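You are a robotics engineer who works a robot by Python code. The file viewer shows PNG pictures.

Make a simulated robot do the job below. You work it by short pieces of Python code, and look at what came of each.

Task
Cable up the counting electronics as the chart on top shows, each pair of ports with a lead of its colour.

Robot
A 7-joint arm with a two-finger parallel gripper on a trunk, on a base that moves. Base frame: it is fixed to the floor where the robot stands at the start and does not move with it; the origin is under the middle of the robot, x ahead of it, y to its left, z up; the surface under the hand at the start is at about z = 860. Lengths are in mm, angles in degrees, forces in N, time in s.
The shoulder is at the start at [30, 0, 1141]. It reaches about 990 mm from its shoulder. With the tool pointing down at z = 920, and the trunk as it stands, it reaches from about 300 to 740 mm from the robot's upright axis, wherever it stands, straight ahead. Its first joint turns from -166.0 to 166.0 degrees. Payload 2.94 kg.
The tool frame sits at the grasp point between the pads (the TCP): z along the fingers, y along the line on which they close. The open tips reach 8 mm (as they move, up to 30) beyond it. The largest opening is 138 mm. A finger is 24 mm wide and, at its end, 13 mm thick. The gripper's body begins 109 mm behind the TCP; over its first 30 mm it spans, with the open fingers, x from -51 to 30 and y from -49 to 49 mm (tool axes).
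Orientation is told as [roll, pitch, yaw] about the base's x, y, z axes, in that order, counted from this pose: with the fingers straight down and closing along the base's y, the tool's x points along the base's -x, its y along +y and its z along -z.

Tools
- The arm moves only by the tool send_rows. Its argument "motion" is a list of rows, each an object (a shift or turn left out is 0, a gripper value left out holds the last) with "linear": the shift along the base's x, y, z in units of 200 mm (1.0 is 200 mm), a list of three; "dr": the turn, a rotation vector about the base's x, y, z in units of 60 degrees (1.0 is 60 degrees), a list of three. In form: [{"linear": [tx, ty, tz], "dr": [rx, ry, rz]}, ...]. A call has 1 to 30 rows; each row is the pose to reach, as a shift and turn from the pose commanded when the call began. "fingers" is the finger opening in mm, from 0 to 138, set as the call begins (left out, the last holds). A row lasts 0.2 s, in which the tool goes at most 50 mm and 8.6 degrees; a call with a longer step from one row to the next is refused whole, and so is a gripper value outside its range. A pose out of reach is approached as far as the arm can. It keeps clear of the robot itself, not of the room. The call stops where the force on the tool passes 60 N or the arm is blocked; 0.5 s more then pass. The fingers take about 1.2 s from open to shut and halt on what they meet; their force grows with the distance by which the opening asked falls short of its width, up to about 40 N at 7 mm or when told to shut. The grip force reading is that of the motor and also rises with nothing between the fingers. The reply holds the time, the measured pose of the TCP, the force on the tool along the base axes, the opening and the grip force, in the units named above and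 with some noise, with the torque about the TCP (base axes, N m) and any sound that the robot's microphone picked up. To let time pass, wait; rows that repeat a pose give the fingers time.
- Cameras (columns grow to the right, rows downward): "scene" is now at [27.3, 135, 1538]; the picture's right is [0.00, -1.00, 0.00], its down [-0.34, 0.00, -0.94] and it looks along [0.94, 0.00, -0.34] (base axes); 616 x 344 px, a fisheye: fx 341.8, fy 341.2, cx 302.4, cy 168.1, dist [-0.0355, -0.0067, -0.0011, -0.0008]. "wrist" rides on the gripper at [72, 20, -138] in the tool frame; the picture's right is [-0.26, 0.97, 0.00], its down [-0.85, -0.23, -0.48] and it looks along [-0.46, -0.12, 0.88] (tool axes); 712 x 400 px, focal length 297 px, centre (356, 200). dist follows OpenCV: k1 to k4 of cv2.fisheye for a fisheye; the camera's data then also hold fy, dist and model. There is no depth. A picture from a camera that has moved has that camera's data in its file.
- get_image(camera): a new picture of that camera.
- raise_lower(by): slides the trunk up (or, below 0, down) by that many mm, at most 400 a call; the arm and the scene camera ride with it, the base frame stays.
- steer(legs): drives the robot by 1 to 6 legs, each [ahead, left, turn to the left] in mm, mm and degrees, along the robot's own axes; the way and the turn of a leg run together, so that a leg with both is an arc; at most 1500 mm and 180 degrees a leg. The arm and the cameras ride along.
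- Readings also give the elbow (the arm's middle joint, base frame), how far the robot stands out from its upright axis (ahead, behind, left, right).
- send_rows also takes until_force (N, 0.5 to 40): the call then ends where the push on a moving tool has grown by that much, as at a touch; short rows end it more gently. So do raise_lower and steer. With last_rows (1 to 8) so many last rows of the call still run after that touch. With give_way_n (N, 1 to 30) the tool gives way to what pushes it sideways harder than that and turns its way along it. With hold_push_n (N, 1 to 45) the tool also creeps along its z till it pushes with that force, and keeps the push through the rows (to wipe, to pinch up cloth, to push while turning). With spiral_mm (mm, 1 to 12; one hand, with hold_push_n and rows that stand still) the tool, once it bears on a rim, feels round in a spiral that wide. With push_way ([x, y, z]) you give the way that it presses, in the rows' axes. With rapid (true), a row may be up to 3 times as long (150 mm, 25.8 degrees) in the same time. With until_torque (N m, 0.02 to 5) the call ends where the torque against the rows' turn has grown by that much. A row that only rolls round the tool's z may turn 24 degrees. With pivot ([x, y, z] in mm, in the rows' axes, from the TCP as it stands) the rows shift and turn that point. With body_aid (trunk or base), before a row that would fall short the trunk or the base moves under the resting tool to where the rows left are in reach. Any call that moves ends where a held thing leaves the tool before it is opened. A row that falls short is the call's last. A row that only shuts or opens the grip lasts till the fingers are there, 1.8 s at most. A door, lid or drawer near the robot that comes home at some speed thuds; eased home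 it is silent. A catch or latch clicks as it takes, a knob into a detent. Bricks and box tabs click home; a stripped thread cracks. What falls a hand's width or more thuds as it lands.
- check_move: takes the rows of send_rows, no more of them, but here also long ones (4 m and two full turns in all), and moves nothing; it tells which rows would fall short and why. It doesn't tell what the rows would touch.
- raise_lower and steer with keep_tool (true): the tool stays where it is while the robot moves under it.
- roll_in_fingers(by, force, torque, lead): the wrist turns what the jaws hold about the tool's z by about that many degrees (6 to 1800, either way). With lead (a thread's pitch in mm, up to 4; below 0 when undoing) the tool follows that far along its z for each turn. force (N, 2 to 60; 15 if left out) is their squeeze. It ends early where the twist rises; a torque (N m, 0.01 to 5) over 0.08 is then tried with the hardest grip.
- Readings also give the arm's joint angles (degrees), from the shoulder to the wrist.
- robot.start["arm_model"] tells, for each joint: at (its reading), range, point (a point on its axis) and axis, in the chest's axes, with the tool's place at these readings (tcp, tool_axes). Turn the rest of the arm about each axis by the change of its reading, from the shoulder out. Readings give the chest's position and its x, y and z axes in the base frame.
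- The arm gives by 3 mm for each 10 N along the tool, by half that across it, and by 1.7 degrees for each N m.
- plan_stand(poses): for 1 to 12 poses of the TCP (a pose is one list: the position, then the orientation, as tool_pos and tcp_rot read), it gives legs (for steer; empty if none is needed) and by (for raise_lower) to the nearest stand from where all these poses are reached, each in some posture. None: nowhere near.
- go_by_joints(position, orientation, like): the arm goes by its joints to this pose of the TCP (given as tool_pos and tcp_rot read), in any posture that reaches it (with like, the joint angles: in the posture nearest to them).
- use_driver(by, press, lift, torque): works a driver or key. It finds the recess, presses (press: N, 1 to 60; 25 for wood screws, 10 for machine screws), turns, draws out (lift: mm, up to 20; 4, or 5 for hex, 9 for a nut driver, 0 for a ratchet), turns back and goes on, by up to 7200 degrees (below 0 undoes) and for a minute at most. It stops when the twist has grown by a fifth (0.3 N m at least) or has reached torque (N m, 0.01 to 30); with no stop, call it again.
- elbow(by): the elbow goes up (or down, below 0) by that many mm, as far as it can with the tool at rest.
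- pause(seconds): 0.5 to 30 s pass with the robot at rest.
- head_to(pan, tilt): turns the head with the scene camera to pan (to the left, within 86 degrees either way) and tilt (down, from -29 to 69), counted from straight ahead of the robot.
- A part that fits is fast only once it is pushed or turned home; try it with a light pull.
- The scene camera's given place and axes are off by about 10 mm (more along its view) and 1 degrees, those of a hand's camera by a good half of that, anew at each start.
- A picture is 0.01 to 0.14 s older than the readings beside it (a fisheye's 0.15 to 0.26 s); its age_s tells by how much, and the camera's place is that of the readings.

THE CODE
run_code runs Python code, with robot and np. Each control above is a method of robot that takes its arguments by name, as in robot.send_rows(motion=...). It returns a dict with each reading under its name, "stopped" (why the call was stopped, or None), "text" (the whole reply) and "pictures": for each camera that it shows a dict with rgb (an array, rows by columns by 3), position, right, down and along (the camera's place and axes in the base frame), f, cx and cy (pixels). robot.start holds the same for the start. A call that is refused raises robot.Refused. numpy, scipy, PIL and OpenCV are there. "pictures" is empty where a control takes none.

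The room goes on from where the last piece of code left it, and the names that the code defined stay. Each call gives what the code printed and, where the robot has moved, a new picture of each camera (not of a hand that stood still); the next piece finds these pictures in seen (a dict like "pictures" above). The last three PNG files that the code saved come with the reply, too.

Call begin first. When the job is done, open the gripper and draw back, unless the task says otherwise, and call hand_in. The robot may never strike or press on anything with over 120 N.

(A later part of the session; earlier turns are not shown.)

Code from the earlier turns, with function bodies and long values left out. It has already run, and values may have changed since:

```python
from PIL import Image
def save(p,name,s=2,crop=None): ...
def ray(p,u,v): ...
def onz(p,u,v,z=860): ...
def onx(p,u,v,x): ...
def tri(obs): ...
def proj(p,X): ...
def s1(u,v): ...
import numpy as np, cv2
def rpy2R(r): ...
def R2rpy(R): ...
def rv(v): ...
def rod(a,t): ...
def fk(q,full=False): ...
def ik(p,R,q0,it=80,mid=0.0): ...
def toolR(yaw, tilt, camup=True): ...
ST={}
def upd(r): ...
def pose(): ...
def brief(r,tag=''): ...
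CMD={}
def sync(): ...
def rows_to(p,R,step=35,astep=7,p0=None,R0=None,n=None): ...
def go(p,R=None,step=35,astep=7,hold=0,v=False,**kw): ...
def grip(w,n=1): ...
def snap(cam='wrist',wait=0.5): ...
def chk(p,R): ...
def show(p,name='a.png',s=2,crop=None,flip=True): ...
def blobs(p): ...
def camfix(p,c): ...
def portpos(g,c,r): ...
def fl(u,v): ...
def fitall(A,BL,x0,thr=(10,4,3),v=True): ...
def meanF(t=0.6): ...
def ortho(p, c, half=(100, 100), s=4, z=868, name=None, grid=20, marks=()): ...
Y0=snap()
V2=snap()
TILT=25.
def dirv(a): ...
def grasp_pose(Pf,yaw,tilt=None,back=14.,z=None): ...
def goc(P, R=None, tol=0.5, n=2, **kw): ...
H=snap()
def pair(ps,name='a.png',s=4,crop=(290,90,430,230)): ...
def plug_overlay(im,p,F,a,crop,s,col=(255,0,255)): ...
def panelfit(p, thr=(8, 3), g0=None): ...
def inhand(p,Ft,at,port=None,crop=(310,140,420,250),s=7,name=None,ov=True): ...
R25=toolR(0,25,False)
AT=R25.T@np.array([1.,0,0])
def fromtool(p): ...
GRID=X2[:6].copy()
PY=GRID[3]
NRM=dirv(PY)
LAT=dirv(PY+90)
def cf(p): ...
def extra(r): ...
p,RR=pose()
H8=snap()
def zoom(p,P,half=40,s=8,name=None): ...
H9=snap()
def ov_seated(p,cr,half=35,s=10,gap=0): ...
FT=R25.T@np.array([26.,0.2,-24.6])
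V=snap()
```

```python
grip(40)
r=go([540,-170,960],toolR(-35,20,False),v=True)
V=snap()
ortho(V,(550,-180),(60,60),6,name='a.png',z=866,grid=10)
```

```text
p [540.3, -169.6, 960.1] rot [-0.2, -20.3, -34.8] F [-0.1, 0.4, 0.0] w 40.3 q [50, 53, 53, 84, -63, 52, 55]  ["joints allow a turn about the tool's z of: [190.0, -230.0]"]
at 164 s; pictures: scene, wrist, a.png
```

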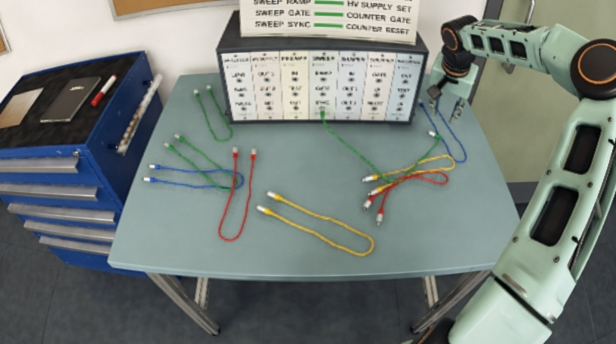

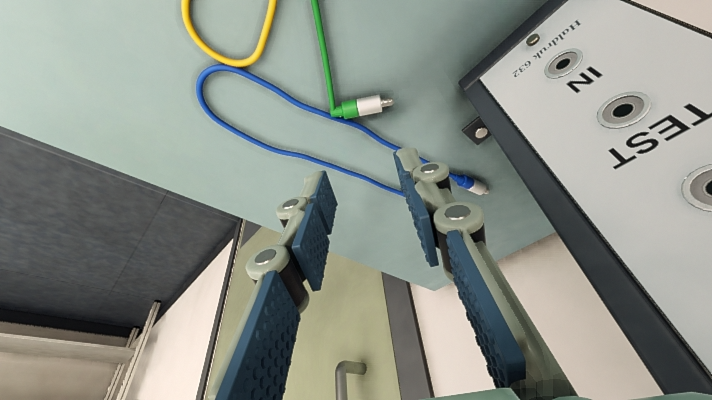

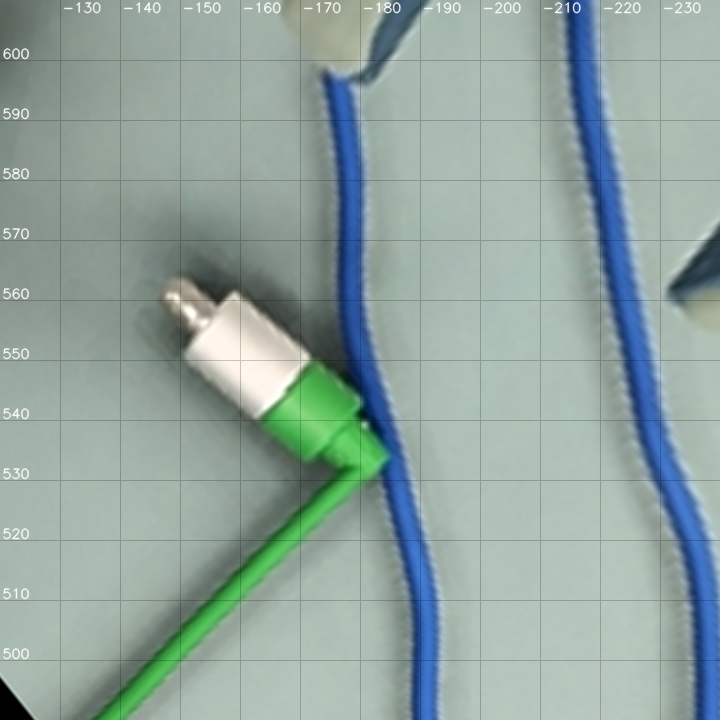

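```python
lib7=r'''
from scipy.optimize import minimize
PINL,PINR,SILV,BODY=10.,2.3,17.,27.5
def masks(rgb,col):
    f=rgb.astype(float)+4;r,g,b=f[...,0],f[...,1],f[...,2];sg=lambda x:1/(1+np.exp(-np.clip(x,-30,30)))
    if col=='g': c=sg((g/np.maximum(r,b)-1.45)/0.08)
    elif col=='r': c=sg((r/np.maximum(g,b)-1.7)/0.15)
    elif col=='y': c=sg((np.minimum(r,g)/b-1.55)/0.1)*sg((r/g-0.95)/0.03)*sg((1.6-r/g)/0.05)
    else: c=sg((b/g-1.42)/0.04)
    sat=(f.max(2)-f.min(2))/f.max(2)
    s=sg((r/g-0.975)/0.012)*sg((0.25-sat)/0.03)*(1-c)
    return c,s
_t=np.linspace(0,2*np.pi,24,endpoint=False)
def render(c,F,a,x0,y0,W,H,S=3):
    u=np.cross(a,[0,0,1.]);u/=np.linalg.norm(u);w=np.cross(u,a);circ=np.outer(np.cos(_t),u)+np.outer(np.sin(_t),w)
    parts=[((PINL,1.6),(0,PINR),2),((0,5.8),(-SILV,5.8),2),((-SILV,6.1),(-BODY,6.1),1),((-BODY,4.),(-BODY-9,2.6),1)]
    parts.sort(key=lambda q:-np.linalg.norm(F+a*(q[0][0]+q[1][0])/2-c['position']))
    im=np.zeros((H*S,W*S),np.uint8)
    for (d0,r0),(d1,r1),k in parts:
        uv=(proj(c,np.vstack([F+a*d0+circ*r0,F+a*d1+circ*r1]))-[x0,y0]+.5)*S-.5
        cv2.fillConvexPoly(im,cv2.convexHull(np.round(uv*16).astype(np.int32)),k,cv2.LINE_8,4)
    f=lambda m:cv2.GaussianBlur(cv2.resize(m.astype(np.float32),(W,H),interpolation=cv2.INTER_AREA),(0,0),0.7)
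    return f(im==1),f(im==2)
def axv(yaw,pitch=0.): return dirv(yaw)*np.cos(np.radians(pitch))+np.array([0,0,np.sin(np.radians(pitch))])
def fitplug(p,Pf,yaw,col,z=866.,rad=12,name=None,s=6):
    c=cf(p);F=np.array([Pf[0],Pf[1],z]);mid=F-dirv(yaw)*14
    u,v=proj(c,mid)[0];pxmm=c['f']/((mid-c['position'])@c['along']);h=int((26+rad)*pxmm)+4
    x0,y0=max(int(u)-h,0),max(int(v)-h,0);x1,y1=min(int(u)+h,712),min(int(v)+h,400);W,H=x1-x0,y1-y0
    mc,ms=masks(p['rgb'][y0:y1,x0:x1],col)
    def cost(x):
        a=dirv(x[2]);rc,rs=render(c,np.array([x[0],x[1],z])+a*14,a,x0,y0,W,H)
        return float((rc*(1-2*mc)+rs*(1-2*ms)).sum())/pxmm**2
    g=[(mid[0]+i,mid[1]+j,yaw+k) for i in np.arange(-rad,rad+1,4) for j in np.arange(-rad,rad+1,4) for k in (-20,0,20)]
    g.sort(key=cost);best=None
    for x in g[:3]:
        x=np.array(x,float);o=minimize(cost,x,method='Nelder-Mead',options=dict(initial_simplex=np.vstack([x,x+np.diag([2,2,8.])]),xatol=0.1,fatol=0.05))
        if best is None or o.fun<best.fun: best=o
    x=best.x;a=dirv(x[2]);F=np.array([x[0],x[1],z])+a*14
    rc,rs=render(c,F,a,x0,y0,W,H);q=-best.fun*pxmm**2/(rc.sum()+rs.sum())
    im=np.ascontiguousarray(cv2.resize(p['rgb'][y0:y1,x0:x1],None,fx=s,fy=s,interpolation=cv2.INTER_CUBIC));plug_overlay(im,c,F,a,(x0,y0),s)
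    im=np.ascontiguousarray(im[::-1,::-1])
    if name: Image.fromarray(im).save(name)
    return F,float(x[2]),round(float(q),2),im
def hs(ims,name='a.png',H=None):
    H=H or max(i.shape[0] for i in ims)
    Image.fromarray(np.hstack([cv2.resize(i,(int(i.shape[1]*H/i.shape[0]),H),interpolation=cv2.INTER_AREA) for i in ims])).save(name)
'''
exec(lib7)
ims=[]
for p,Pf,yaw,col in [(V,(556,-155),47,'g'),(H,(514,-109),45,'g'),(Y0,(396,48),105,'y'),(V2,(502,360),5,'r'),(V2,(447,582),83,'b')]:
    F,y,q,im=fitplug(p,Pf,yaw,col);print(F,y,q);ims.append(im)
hs(ims,H=300)
```

```text
[ 556.45 -155.09  866.  ] 47.32725801378517 0.82
[ 516.7  -108.92  866.  ] 46.88971050258157 0.81
[396.77  48.63 866.  ] 106.48953187013774 0.76
[502.18 360.35 866.  ] 8.823166403651356 0.8
[449.58 581.37 866.  ] 80.95516759912222 0.73
at 164 s; pictures: a.png
```

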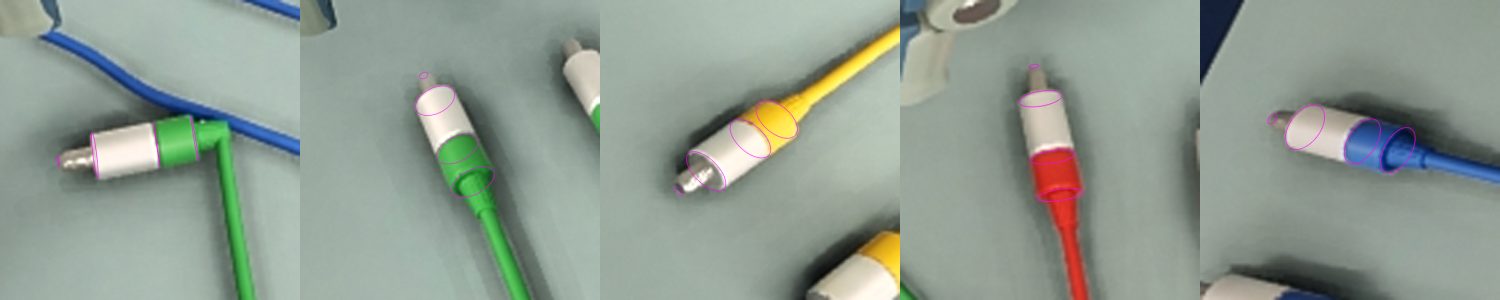

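```python
lib8=r'''
def look(Pf,yaw,col,h=40,ahead=18,w=26,tilt=None,rad=8):
    P,R=grasp_pose(Pf,yaw,tilt)
    if abs(ST['gripper_width']-w)>2: grip(w)
    r=go(P+[0,0,h]+dirv(yaw)*ahead,R,hold=1)
    if r['bad']: raise RuntimeError('look')
    p=snap(wait=0.5);F,y,q,im=fitplug(p,Pf,yaw,col,rad=rad);print('plug',F,round(y,1),q)
    return F,y,q,im,p
def lower(F,yaw,tilt=None,back=14.,side=0.,w=None):
    P,R=grasp_pose(F,yaw,tilt,back);P=P+dirv(yaw+90)*side
    if w: grip(w)
    r=goc(P+[0,0,14],R,tol=0.9,n=1)
    if r['bad']: raise RuntimeError('lower')
    r=upd(robot.send_rows(motion=rows_to(P+[0,0,-4],R,step=3),until_force=2.5))
    p,RR=pose();CMD['p']=np.r_[P[:2],p[2]]
    print('touch dz',round(p[2]-P[2],1),'dxy',(p-P)[:2],bool(r['stopped']));return P
def settle_close(P,fz=1.5,n=5,w=17):
    if w: grip(w)
    for k in range(n):
        go(CMD['p']+[0,0,-1.0]);F=meanF(0.5)
        if F[2]>fz:break
    grip(0);F=meanF(0.5);print('closed dz',round(ST['tool_pos'][2]-P[2],1),'F',F,'w',ST['gripper_width'])
    return snap(wait=0)
def handview(p,s=5,crop=(320,140,410,230)):
    return np.hstack([inhand(p,FT,AT,crop=crop,s=s,ov=False),inhand(p,FT,AT,crop=crop,s=s)])
'''
exec(lib8)
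go([530,-170,965],toolR(10,25,False))
F,y,q,im,p=look((556.5,-155),47,'g')
P=lower(F,y,back=12.5,side=2,w=21)
Hh=snap()
hs([im,inhand(Hh,FT,AT,s=5)],H=500)
```

```text
plug [ 555.13 -155.25  866.  ] 49.0 0.81
touch dz 5.7 dxy [0.03 0.21] True
at 173 s; pictures: scene, wrist, a.png
```

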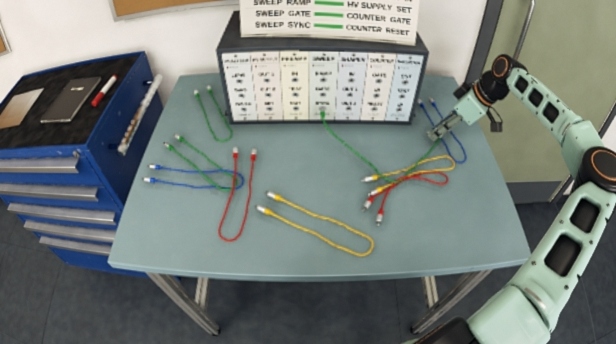

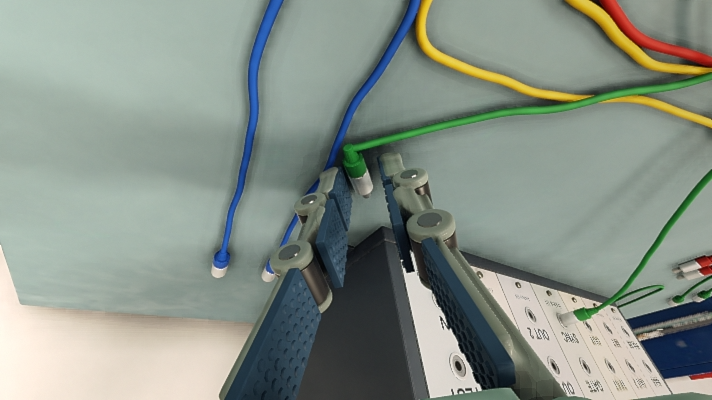

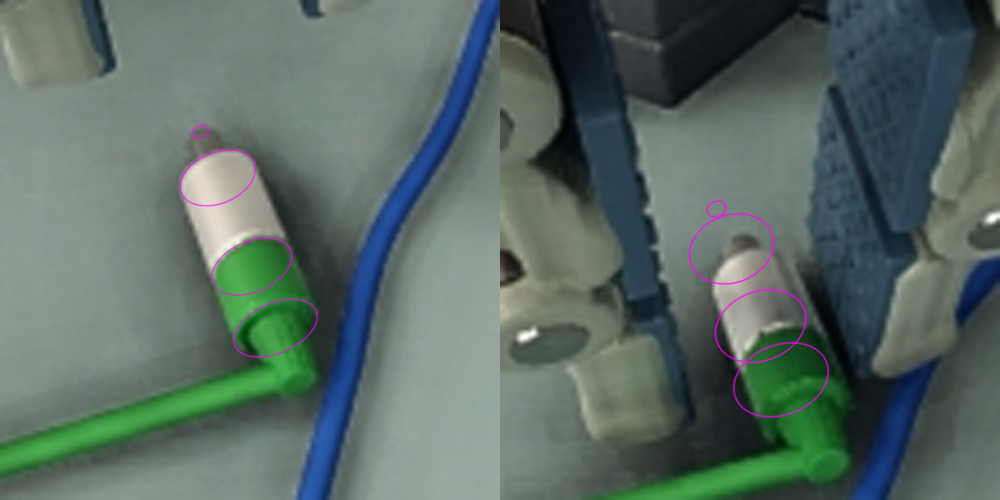

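```python
go(CMD['p']+[0,0,1]-dirv(y)*2)
go(CMD['p']+dirv(y+90)*16,step=3,hold=1)
go(CMD['p']-dirv(y+90)*4+[0,0,3],step=3)
go(CMD['p']+[0,0,25],step=10)
F,y,q,im,p=look(F+dirv(y+90)*14,y,'g')
hs([im],H=400)
```

```text
plug [ 532.   -143.93  866.  ] 73.3 0.82
at 179 s; pictures: scene, wrist, a.png
```

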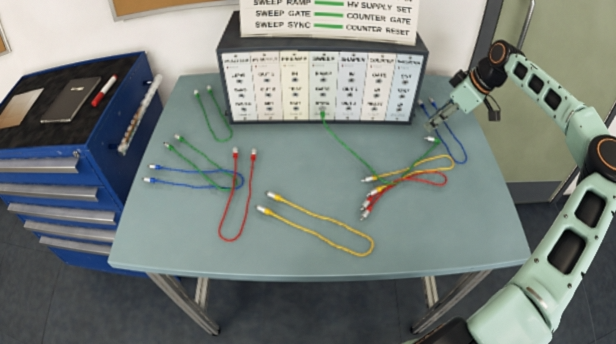

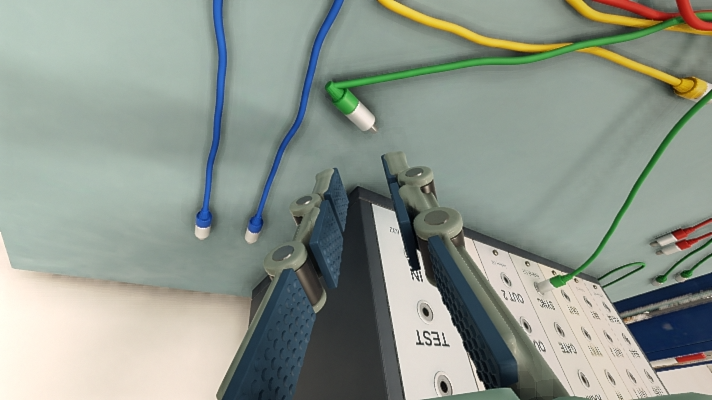

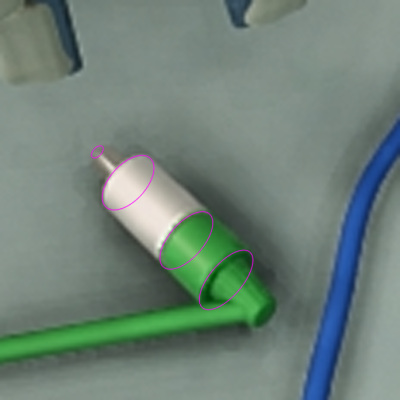

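```python
F,y,q,im,p=look(F,y,'g',w=21)
P=lower(F,y,back=13)
if ST['tool_pos'][2]-P[2]<3:
    Hh=settle_close(P)
    r=go(CMD['p']+[0,0,40],step=12)
    Hh2=snap()
    hs([im,handview(Hh),handview(Hh2)],H=350)
```

```text
plug [ 531.81 -142.88  866.  ] 74.0 0.81
touch dz 4.0 dxy [ 2.74 -1.84] True
at 184 s; pictures: scene, wrist
```

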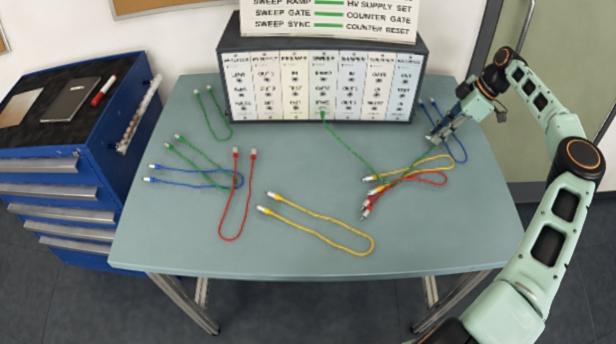

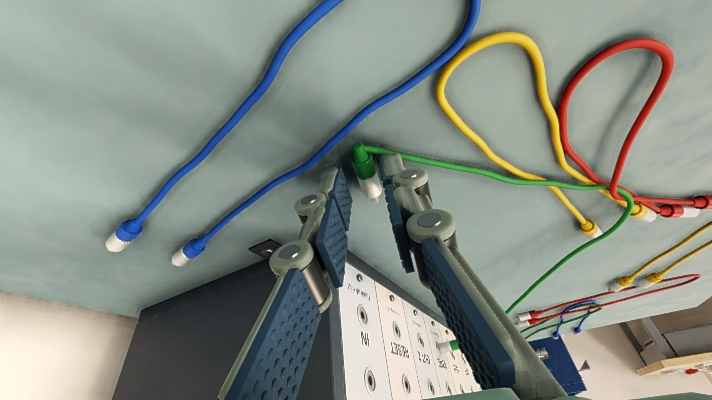

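```python
h0=snap(wait=0)
go(CMD['p']+[0,0,1.5]+dirv(y)*2,hold=1)
grip(16)
for k in range(7):
    go(CMD['p']+[0,0,-1.0]);F_=meanF(0.5);print(ST['tool_pos']-P,F_)
    if F_[2]>2.5:break
h1=snap(wait=0)
hs([inhand(h0,FT,AT,crop=(310,120,430,240),s=5),inhand(h1,FT,AT,crop=(310,120,430,240),s=5)])
```

```text
[ 4.14 -0.04  4.6 ] [-0.27 -0.2   0.09]
[ 4.04 -0.04  4.1 ] [0.39 0.03 1.26]
[3.54 1.16 4.4 ] [0.19 0.54 1.83]
[3.44 1.16 4.1 ] [ 0.39 -0.03  4.43]
at 189 s; pictures: scene, wrist, a.png
```

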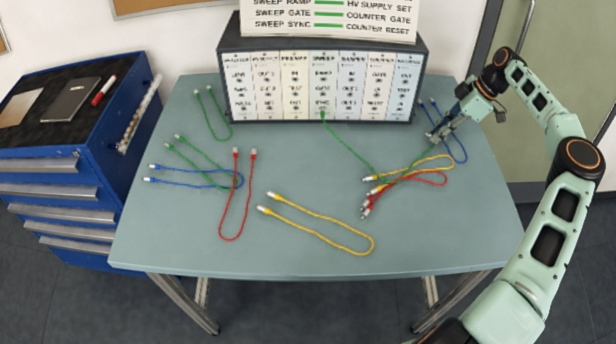

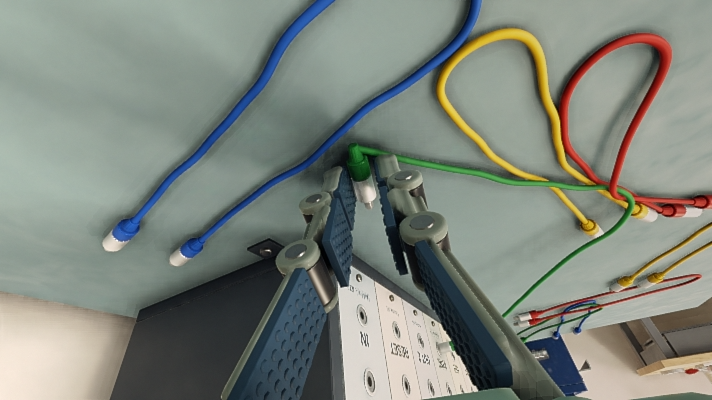

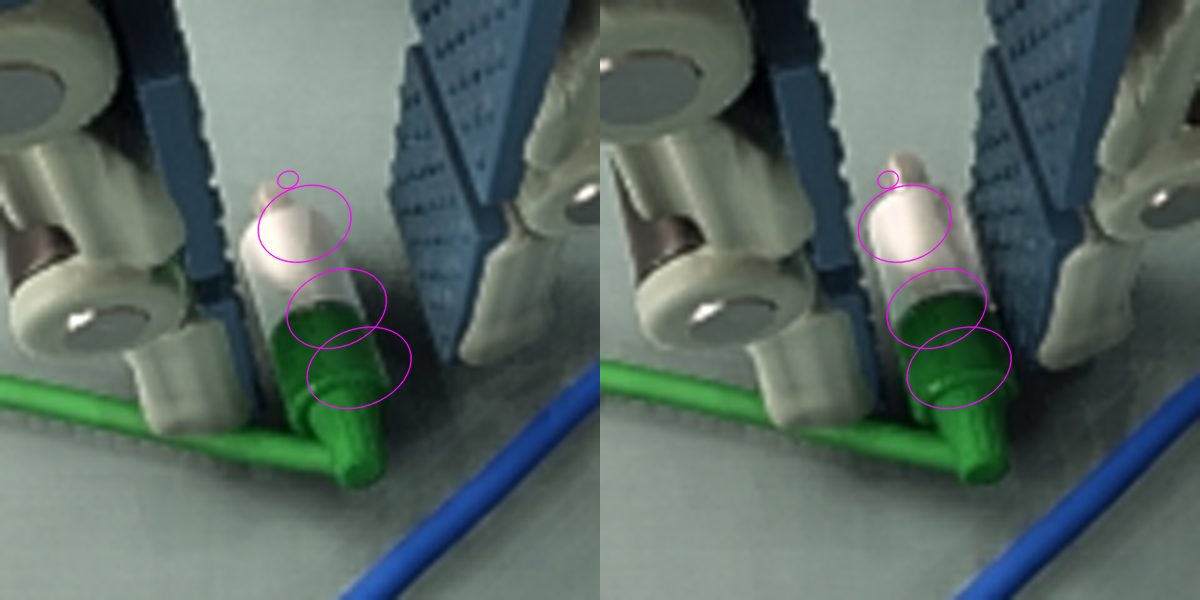

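```python
go(CMD['p']+[0,0,5],step=3);grip(22);go(CMD['p']+[0,0,20],step=10)
F,y,q,im,p=look(F,y,'g',w=22)
P=lower(F,y,back=5)
print(ST['tool_pos'][2]-P[2])
if ST['tool_pos'][2]-P[2]<3:
    grip(0);print(ST['gripper_width'])
    go(CMD['p']+[0,0,15],step=5)
    P2,R2=grasp_pose((530,-70),-10,back=5)
    go(P2+[0,0,16],R2,step=12,astep=5)
    go(P2+[0,0,1.5],step=4,hold=2)
    grip(24);go(CMD['p']+[0,0,25],step=10)
    F,y,q,im2,p=look((530,-70),-10,'g',w=24)
    hs([im,im2],H=400)
```

```text
plug [ 534.05 -143.    866.  ] 72.3 0.8
touch dz 0.9 dxy [2.2  1.94] True
0.9032354771337623
12.3
plug [ 535.14 -133.43  866.  ] -60.9 0.51
at 206 s; pictures: scene, wrist, a.png
```

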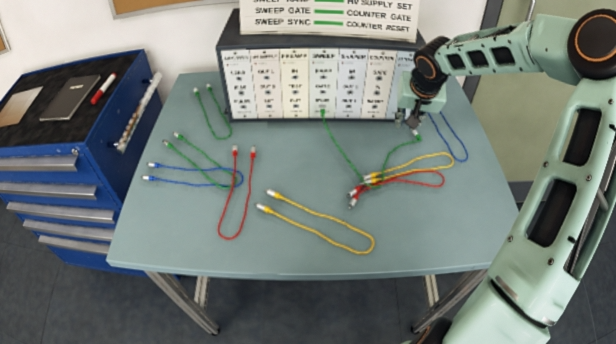

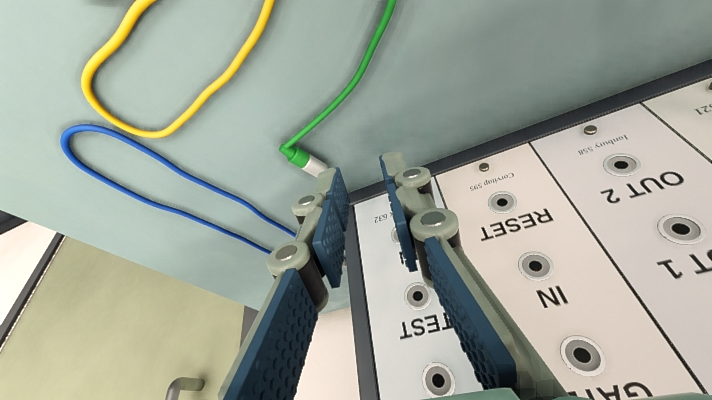

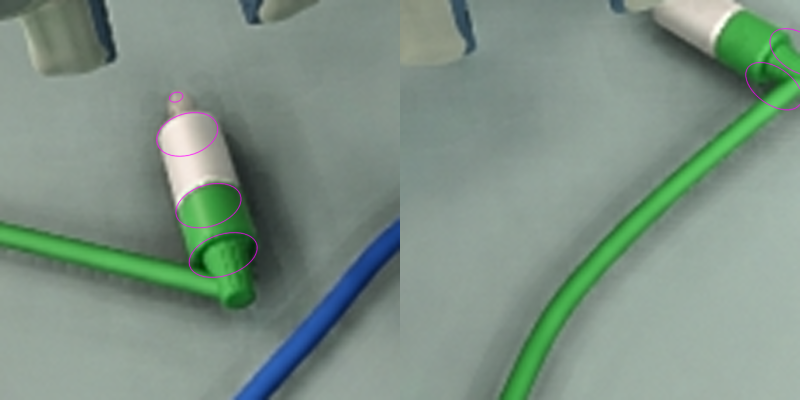

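```python
print(ST['robot x, y, heading'],ST['chest position'],ST['r']['head pan, tilt'])
print(onz(cf(p),312,167,866),onz(cf(p),285,150,866))
go([520,-110,960])
go([530,-125,945],toolR(25,25,False))
V=snap()
ortho(V,(530,-110),(60,60),6,name='a.png',z=866,grid=10)
```

```text
[-110.6   57.2    0.2] [-110.2   59.5 1133.2] [0.1, 50.0]
[ 546.16 -108.85  866.  ] [ 522.69 -115.88  866.  ]
at 209 s; pictures: scene, wrist, a.png
```

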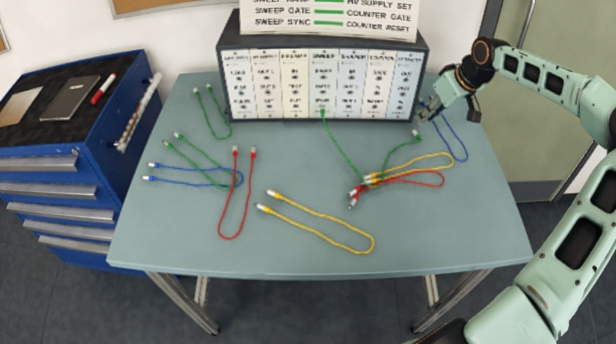

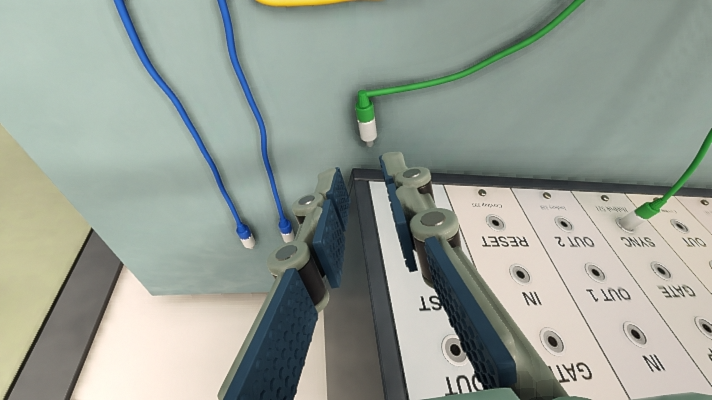

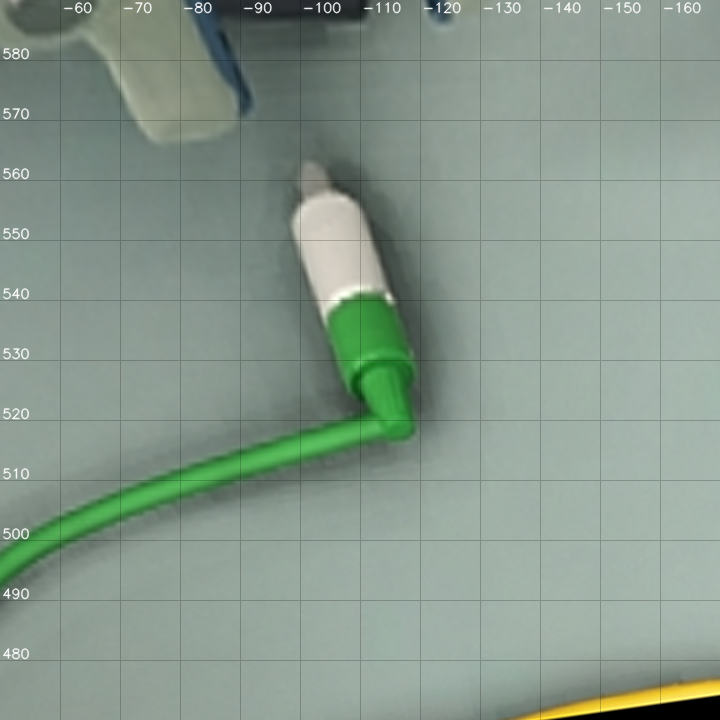

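```python
F,y,q,im=fitplug(V,(554,-104),17,'g');print(F,y,q)
P=lower(F,y,back=14,w=24)
assert ST['tool_pos'][2]-P[2]<3
Hh=settle_close(P)
r=go(CMD['p']+[-10,0,45],step=12)
lib9=r'''
def hover(cr,gap=22,step=20,tilt=None):
    RI=toolR(PY,TILT if tilt is None else tilt,False)
    r=go(portpos(GRID,*cr)-NRM*gap-RI@FT,RI,step=step,astep=6,hold=1)
    if r['bad']: raise RuntimeError('hover')
    return meas(cr)
def meas(cr):
    p=snap(wait=0.5);pf=panelfit(p);e=pf['P'][cr]-(p['tp']+p['tR']@FT)
    p['e']=e;p['port']=pf['P'][cr]
    print('gap %.1f lat %.1f up %.1f'%(e@NRM,e@LAT,e[2]),'n',pf['n'],'rms %.2f'%pf['rms'],'F',ST['wrist_force'],'w',ST['gripper_width']);return p
def insert(cr,p):
    e=p['e'];ep=e-NRM*(e@NRM)
    go(CMD['p']+ep+NRM*(e@NRM-14),step=4,hold=1)
    p=meas(cr);e=p['e'];ep=e-NRM*(e@NRM);g=e@NRM
    if np.linalg.norm(ep)>0.6: go(CMD['p']+ep,hold=1)
    P0=p['tp'].copy();c0=CMD['p'].copy()
    def gap(): return g-(ST['tool_pos']-P0)@NRM
    # steps with readings
    d=0
    for d in np.r_[g-9,np.arange(g-6,g+12,2.)]:
        tgt=c0+NRM*d
        r=upd(robot.send_rows(motion=rows_to(tgt,CMD['R'],n=2)+rows_to(tgt,CMD['R'],n=1)*3));CMD['p']=tgt
        F=np.array(r.get('mean force',r['wrist_force']));f=-F@NRM
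        print('  d %.1f gap %.1f push %.1f side %.1f %.1f'%(d-g,gap(),f,F@LAT,F[2]),extra(r) or '')
        if r['stopped']: sync();return False
        if gap()>7.5 and f>9: print('blocked');return False
        if f>19: break
    p=meas(cr);return p
def release(w=24,back=(-12,0,30)):
    p,RR=pose();go(p-NRM*0.3,hold=2);F=meanF(0.5);print('relaxed',F)
    grip(w);q=snap(wait=0)
    go(CMD['p']+back,step=12);return q
'''
exec(lib9)
hp=hover((5,2))
hs([handview(Hh),handview(hp)])
```

```text
[ 552.68 -104.79  866.  ] 18.501545703351248 0.77
touch dz 1.1 dxy [1.12 0.93] True
closed dz 0.3 F [0.55 0.17 2.51] w 12.0
gap 21.7 lat -2.2 up 0.2 n 9 rms 0.40 F [-0.7  0.4 -0.8] w 12.0
at 220 s; pictures: scene, wrist, a.png
```

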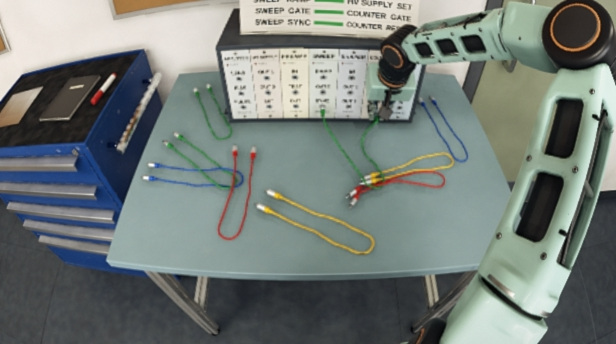

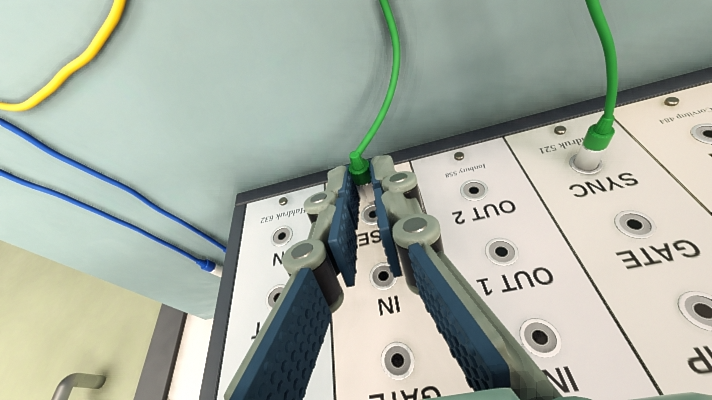

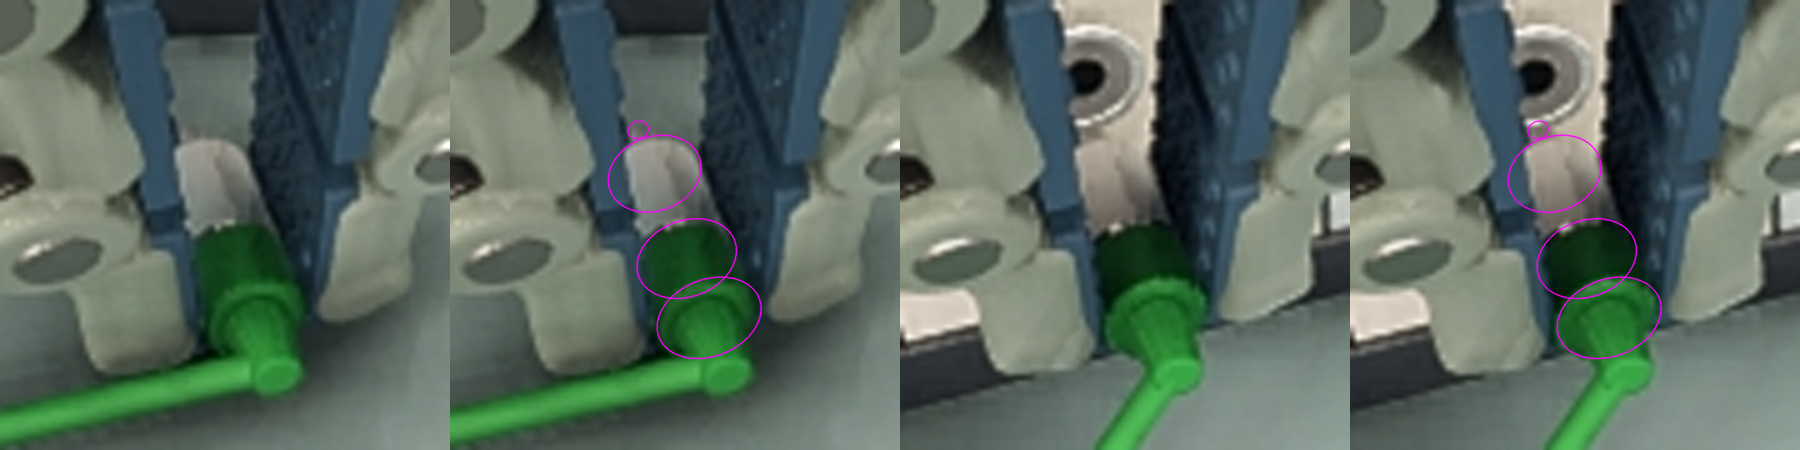

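```python
res=insert((5,2),hp)
hs([handview(res if res else snap())])
```

```text
gap 14.1 lat 0.4 up -0.5 n 7 rms 0.04 F [0.1 0.1 0.1] w 12.0
  d -9.0 gap 10.2 push 0.3 side 1.6 -0.7 
  d -6.0 gap 8.0 push 2.5 side 2.3 -1.1 
  d -4.0 gap 7.1 push 4.3 side 1.5 0.8 
  d -2.0 gap 5.3 push 6.6 side 1.2 0.3 
  d 0.0 gap 4.7 push 8.6 side 1.8 0.0 
  d 2.0 gap 2.1 push 8.2 side 1.8 0.8 
  d 4.0 gap -0.6 push 8.0 side 0.5 0.8 ['heard: snap']
  d 6.0 gap -0.9 push 12.6 side 1.7 1.4 
  d 8.0 gap -1.0 push 15.0 side 1.3 1.8 
  d 10.0 gap -1.1 push 19.0 side 0.8 2.5 
gap 0.1 lat 0.4 up -0.0 n 6 rms 0.06 F [-19.    1.5   2.9] w 12.0
at 233 s; pictures: scene, wrist, a.png
```

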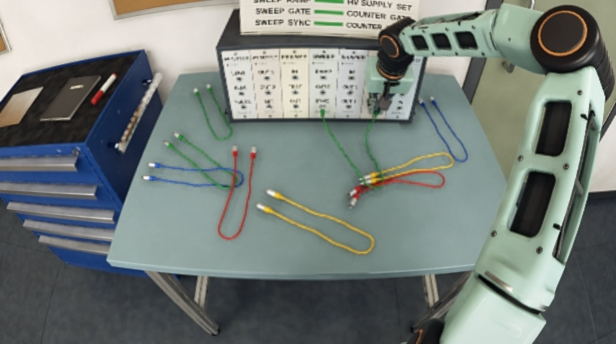

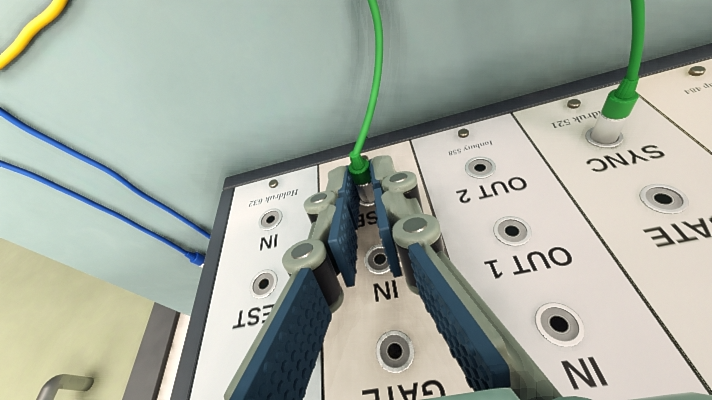

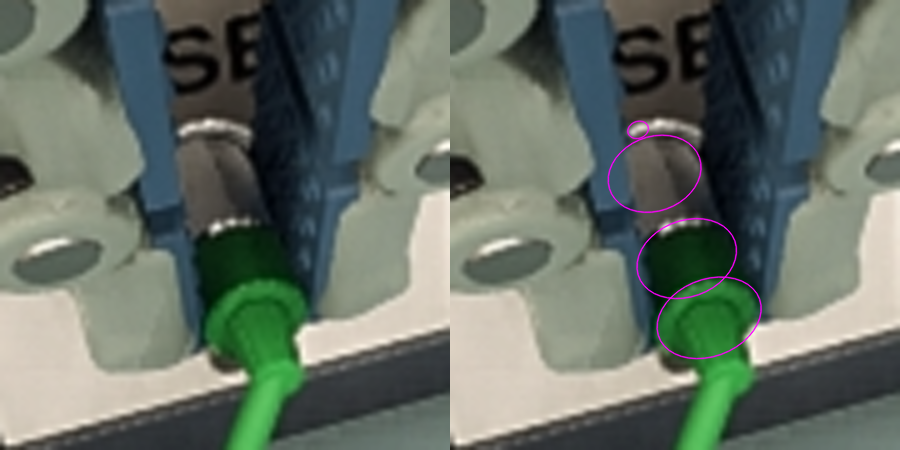

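```python
DONE={(3,2):'g',(5,2):'g'}
q=release()
go([500,-120,990],toolR(20,15,False))
r=go([470,-200,960],toolR(80,0,False),v=True)
V=snap()
ortho(V,(470,-210),(110,110),4,name='a.png',z=862)
```

```text
relaxed [-2.2  -1.07 -2.11]
 p [470.5, -199.0, 959.8] rot [-0.6, 0.1, 79.5] F [0.9, -0.3, 0.8] w 24.1 q [58, 64, 68, 73, -58, 79, -74]  ["joints allow a turn about the tool's z of: [300.0, -100.0]"]
at 240 s; pictures: scene, wrist, a.png
```

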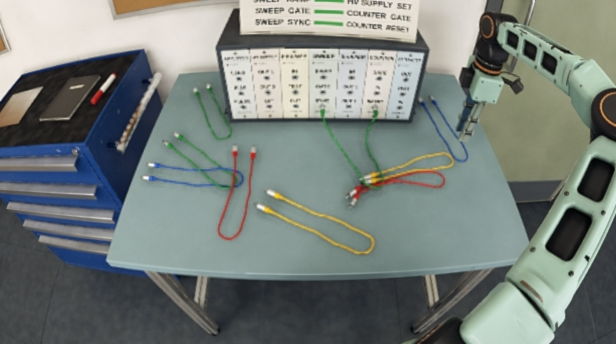

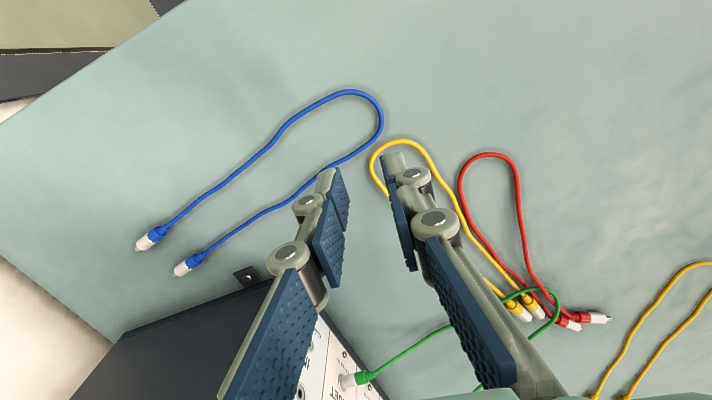

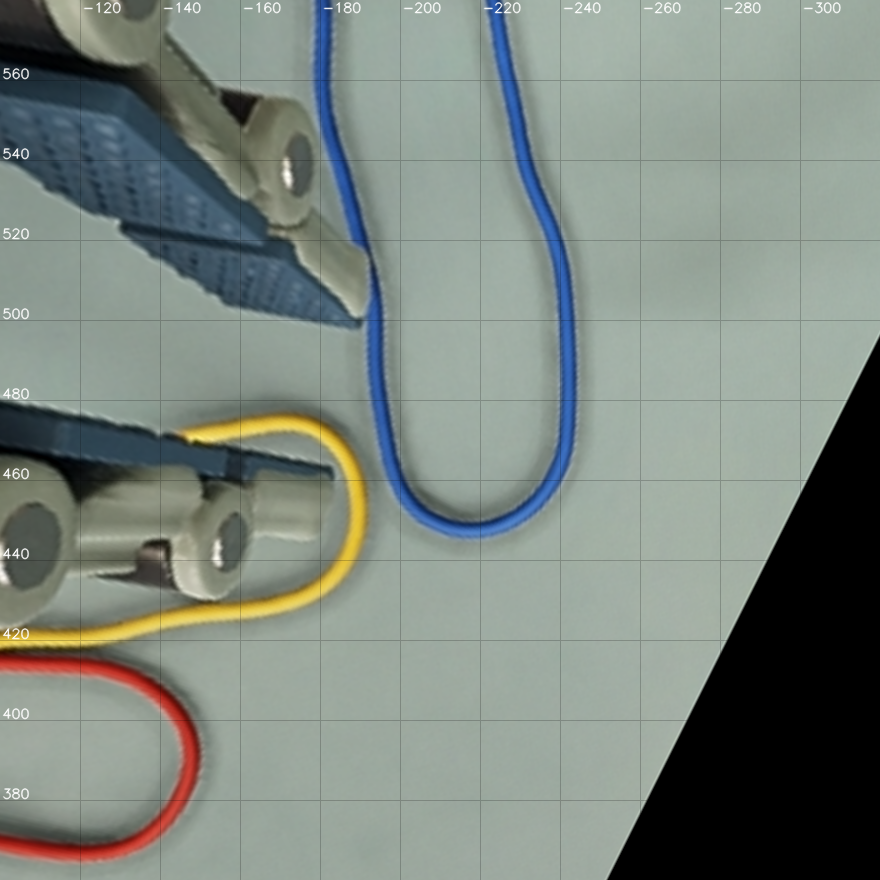

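```python
def pinch(xy,yaw,w=20,wc=1.):
    R=toolR(yaw,0,False)
    if abs(ST['gripper_width']-w)>2: grip(w)
    r=goc([xy[0],xy[1],905],R,n=1,tol=1)
    if r['bad']: raise RuntimeError('pinch')
    r=upd(robot.send_rows(motion=rows_to([xy[0],xy[1],885],R,step=3),until_force=2.5));p,RR=pose();CMD['p']=np.r_[xy[:2],p[2]]
    grip(wc);print('pinch z',p[2],'w',ST['gripper_width'],ST['grasp_force'])
pinch((448,-218),90)
go(CMD['p']+[0,0,5],step=3)
go([275,-243,896],step=15,v=True)
go([275,-243,892],step=3);grip(18);go(CMD['p']+[0,0,60])
r=go([500,-200,960],toolR(5,20,False))
V=snap()
ortho(V,(490,-200),(110,110),3,name='a.png',z=866)
```

```text
pinch z 889.2 w 2.1 39.6
 p [275.8, -240.8, 896.1] rot [0.0, 0.0, 89.8] F [-0.3, -0.2, 0.0] w 1.6 q [90, 58, 69, 110, -63, 63, -82]  ["joints allow a turn about the tool's z of: [350.0, -90.0]"]
at 255 s; pictures: scene, wrist, a.png
```

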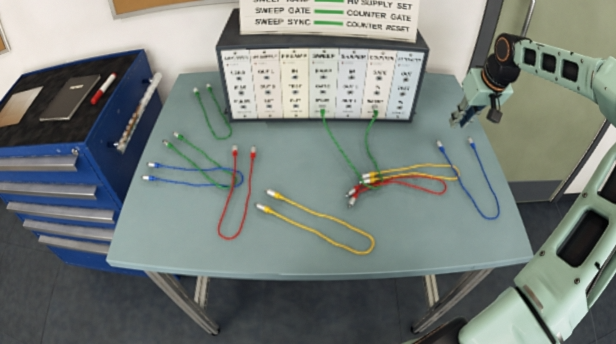

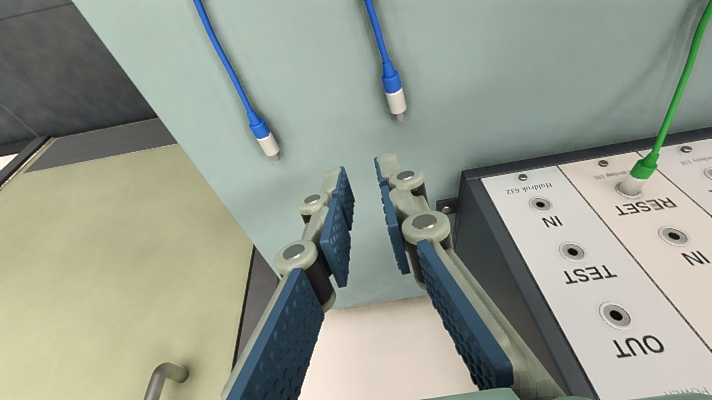

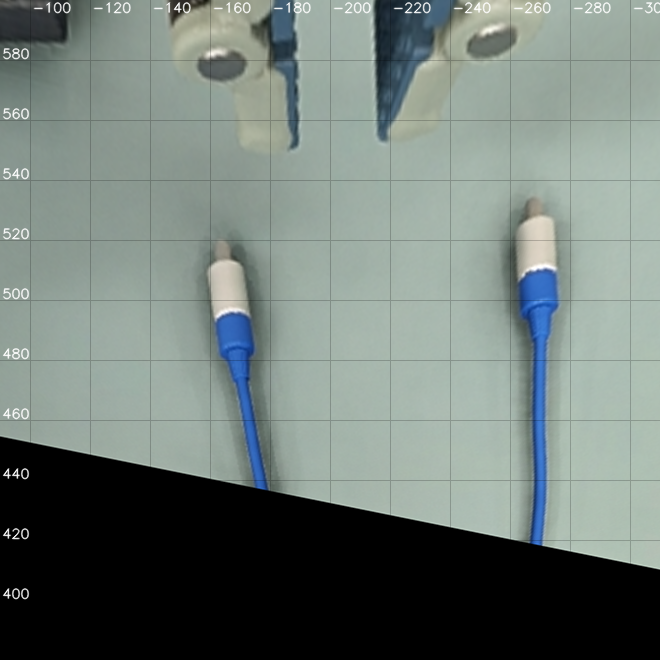

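```python
grip(0)
r=go([430,-60,1040],toolR(0,-15,False),v=True)
V=snap()
ortho(V,(370,-60),(160,240),3,name='a.png',z=864)
```

```text
p [429.2, -59.2, 1040.0] rot [0.0, 15.0, -0.1] F [0.9, 0.8, 0.0] w 0.0 q [41, 50, 55, 72, -36, 92, 11]  ["joints allow a turn about the tool's z of: [180.0, -200.0]"]
at 258 s; pictures: scene, wrist, a.png
```

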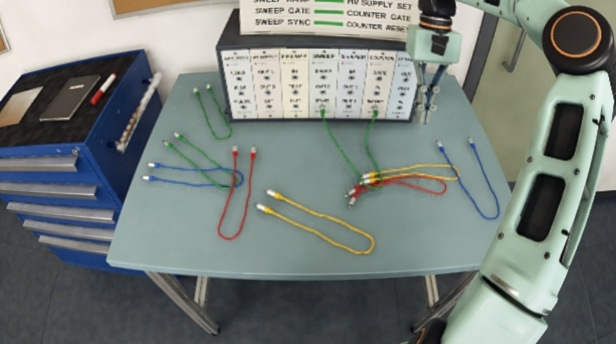

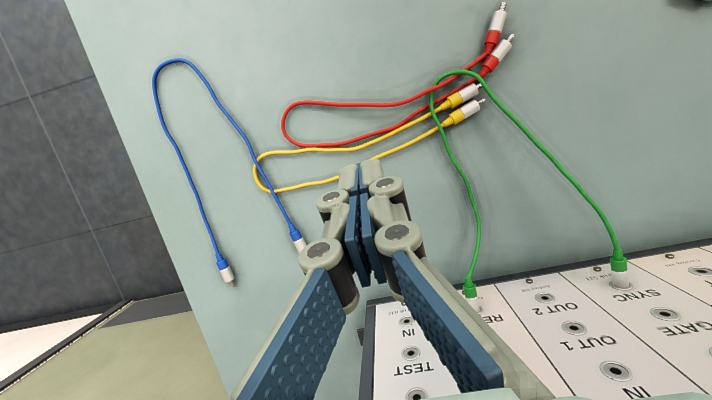

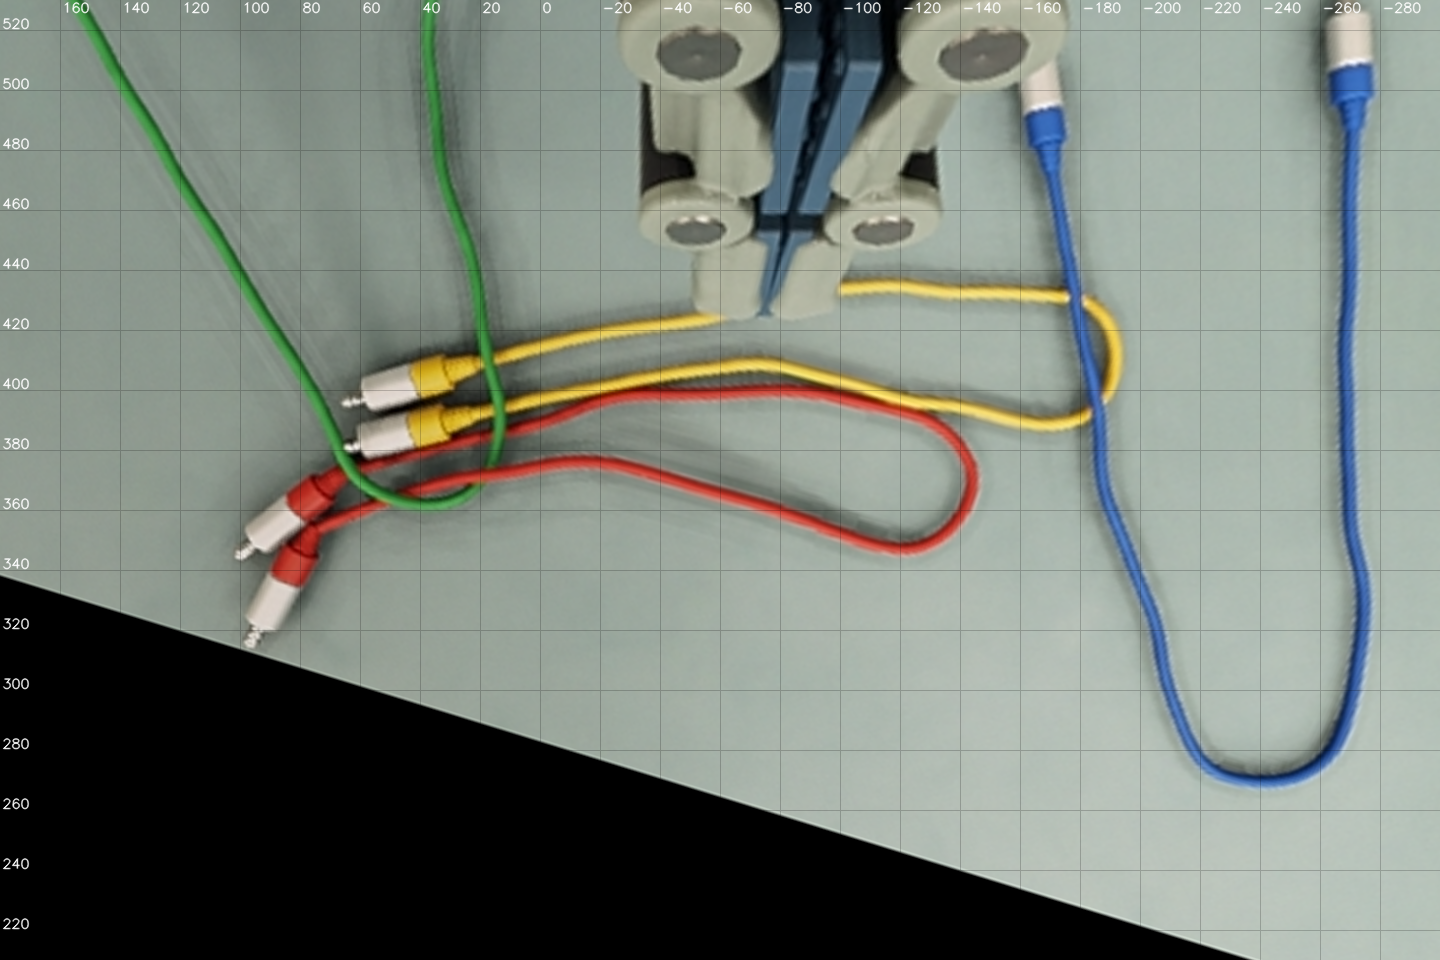

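```python
go([375,-145,960],toolR(0,0,False))
pinch((369,-144.5),5,w=18)
go(CMD['p']+[0,0,45],step=10)
r=go([330,-215,950],toolR(-5,0,False),step=12);print(r['wrist_force'])
r=go([205,-295,930],toolR(-22,0,False),step=12);print(r['wrist_force'])
```

```text
pinch z 889.6 w 1.9 39.5
[0.2, 0.5, -0.3]
[0.0, 0.5, 0.5]
at 271 s; pictures: scene, wrist
```

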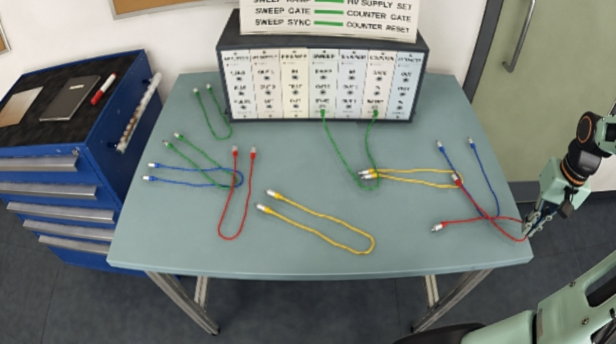

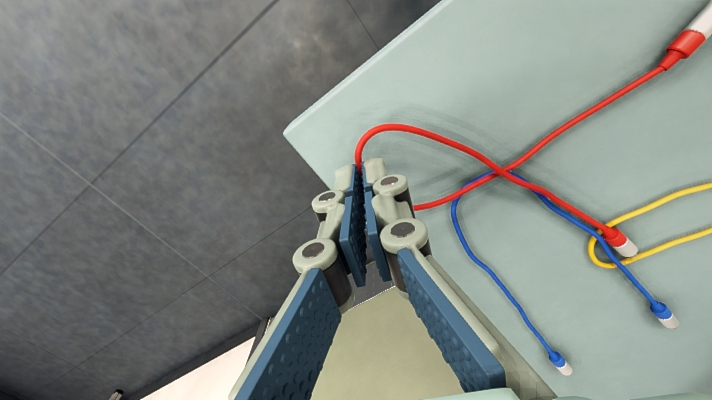

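```python
r=go([290,-220,1150],toolR(-10,0,False),step=15,v=True)
r=go([260,-70,1150],toolR(0,0,False),step=10,v=True)
robot.pause(seconds=1.5)
```

```text
p [290.3, -221.6, 1148.9] rot [0.0, -0.2, -10.1] F [0.4, 0.4, 0.1] w 1.9 q [88, 26, 69, 91, -24, 80, -7]  ["joints allow a turn about the tool's z of: [190.0, -190.0]"]
 p [260.1, -71.8, 1150.6] rot [0.0, -0.3, 0.1] F [-0.4, 0.4, 0.3] w 1.9 q [121, 11, 107, 110, -11, 73, -10]  ["joints allow a turn about the tool's z of: [190.0, -210.0]"]
at 281 s; pictures: scene, wrist
```

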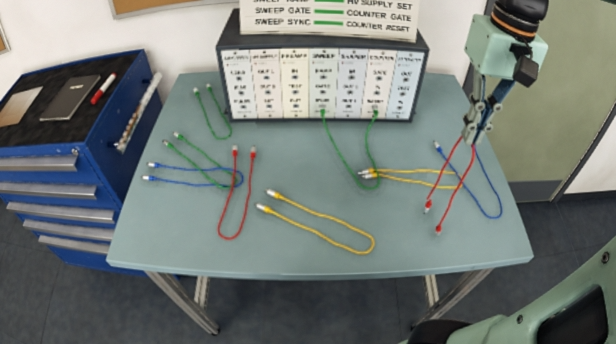

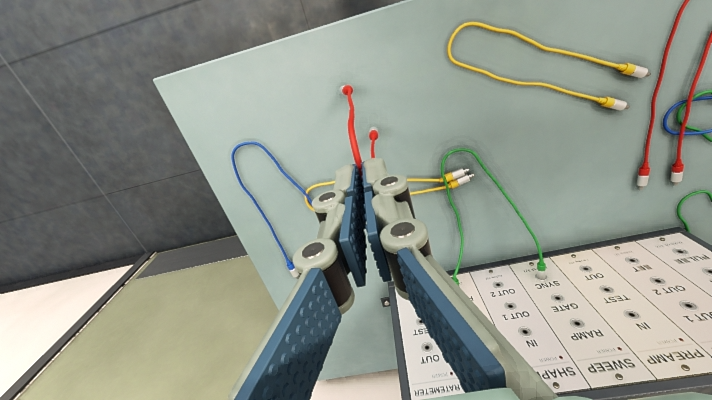

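```python
go([250,-20,1152],step=8)
for a in (20,40,60,75,88):
    t=np.radians(a);r=go([250-35*np.sin(t),-20-262*np.sin(t),893+256*np.cos(t)],toolR(-8*np.sin(t),0,False),step=12)
go([215,-283,893],step=4);grip(16);go(CMD['p']+[0,0,70],step=15,v=True)
robot.pause(seconds=1)
```

```text
p [214.8, -285.7, 960.8] rot [0.1, 0.1, -7.7] F [-0.2, -0.1, -0.6] w 16.2 q [94, 37, 58, 110, -38, 55, -10]  ["joints allow a turn about the tool's z of: [260.0, -180.0]"]
at 298 s; pictures: scene, wrist
```

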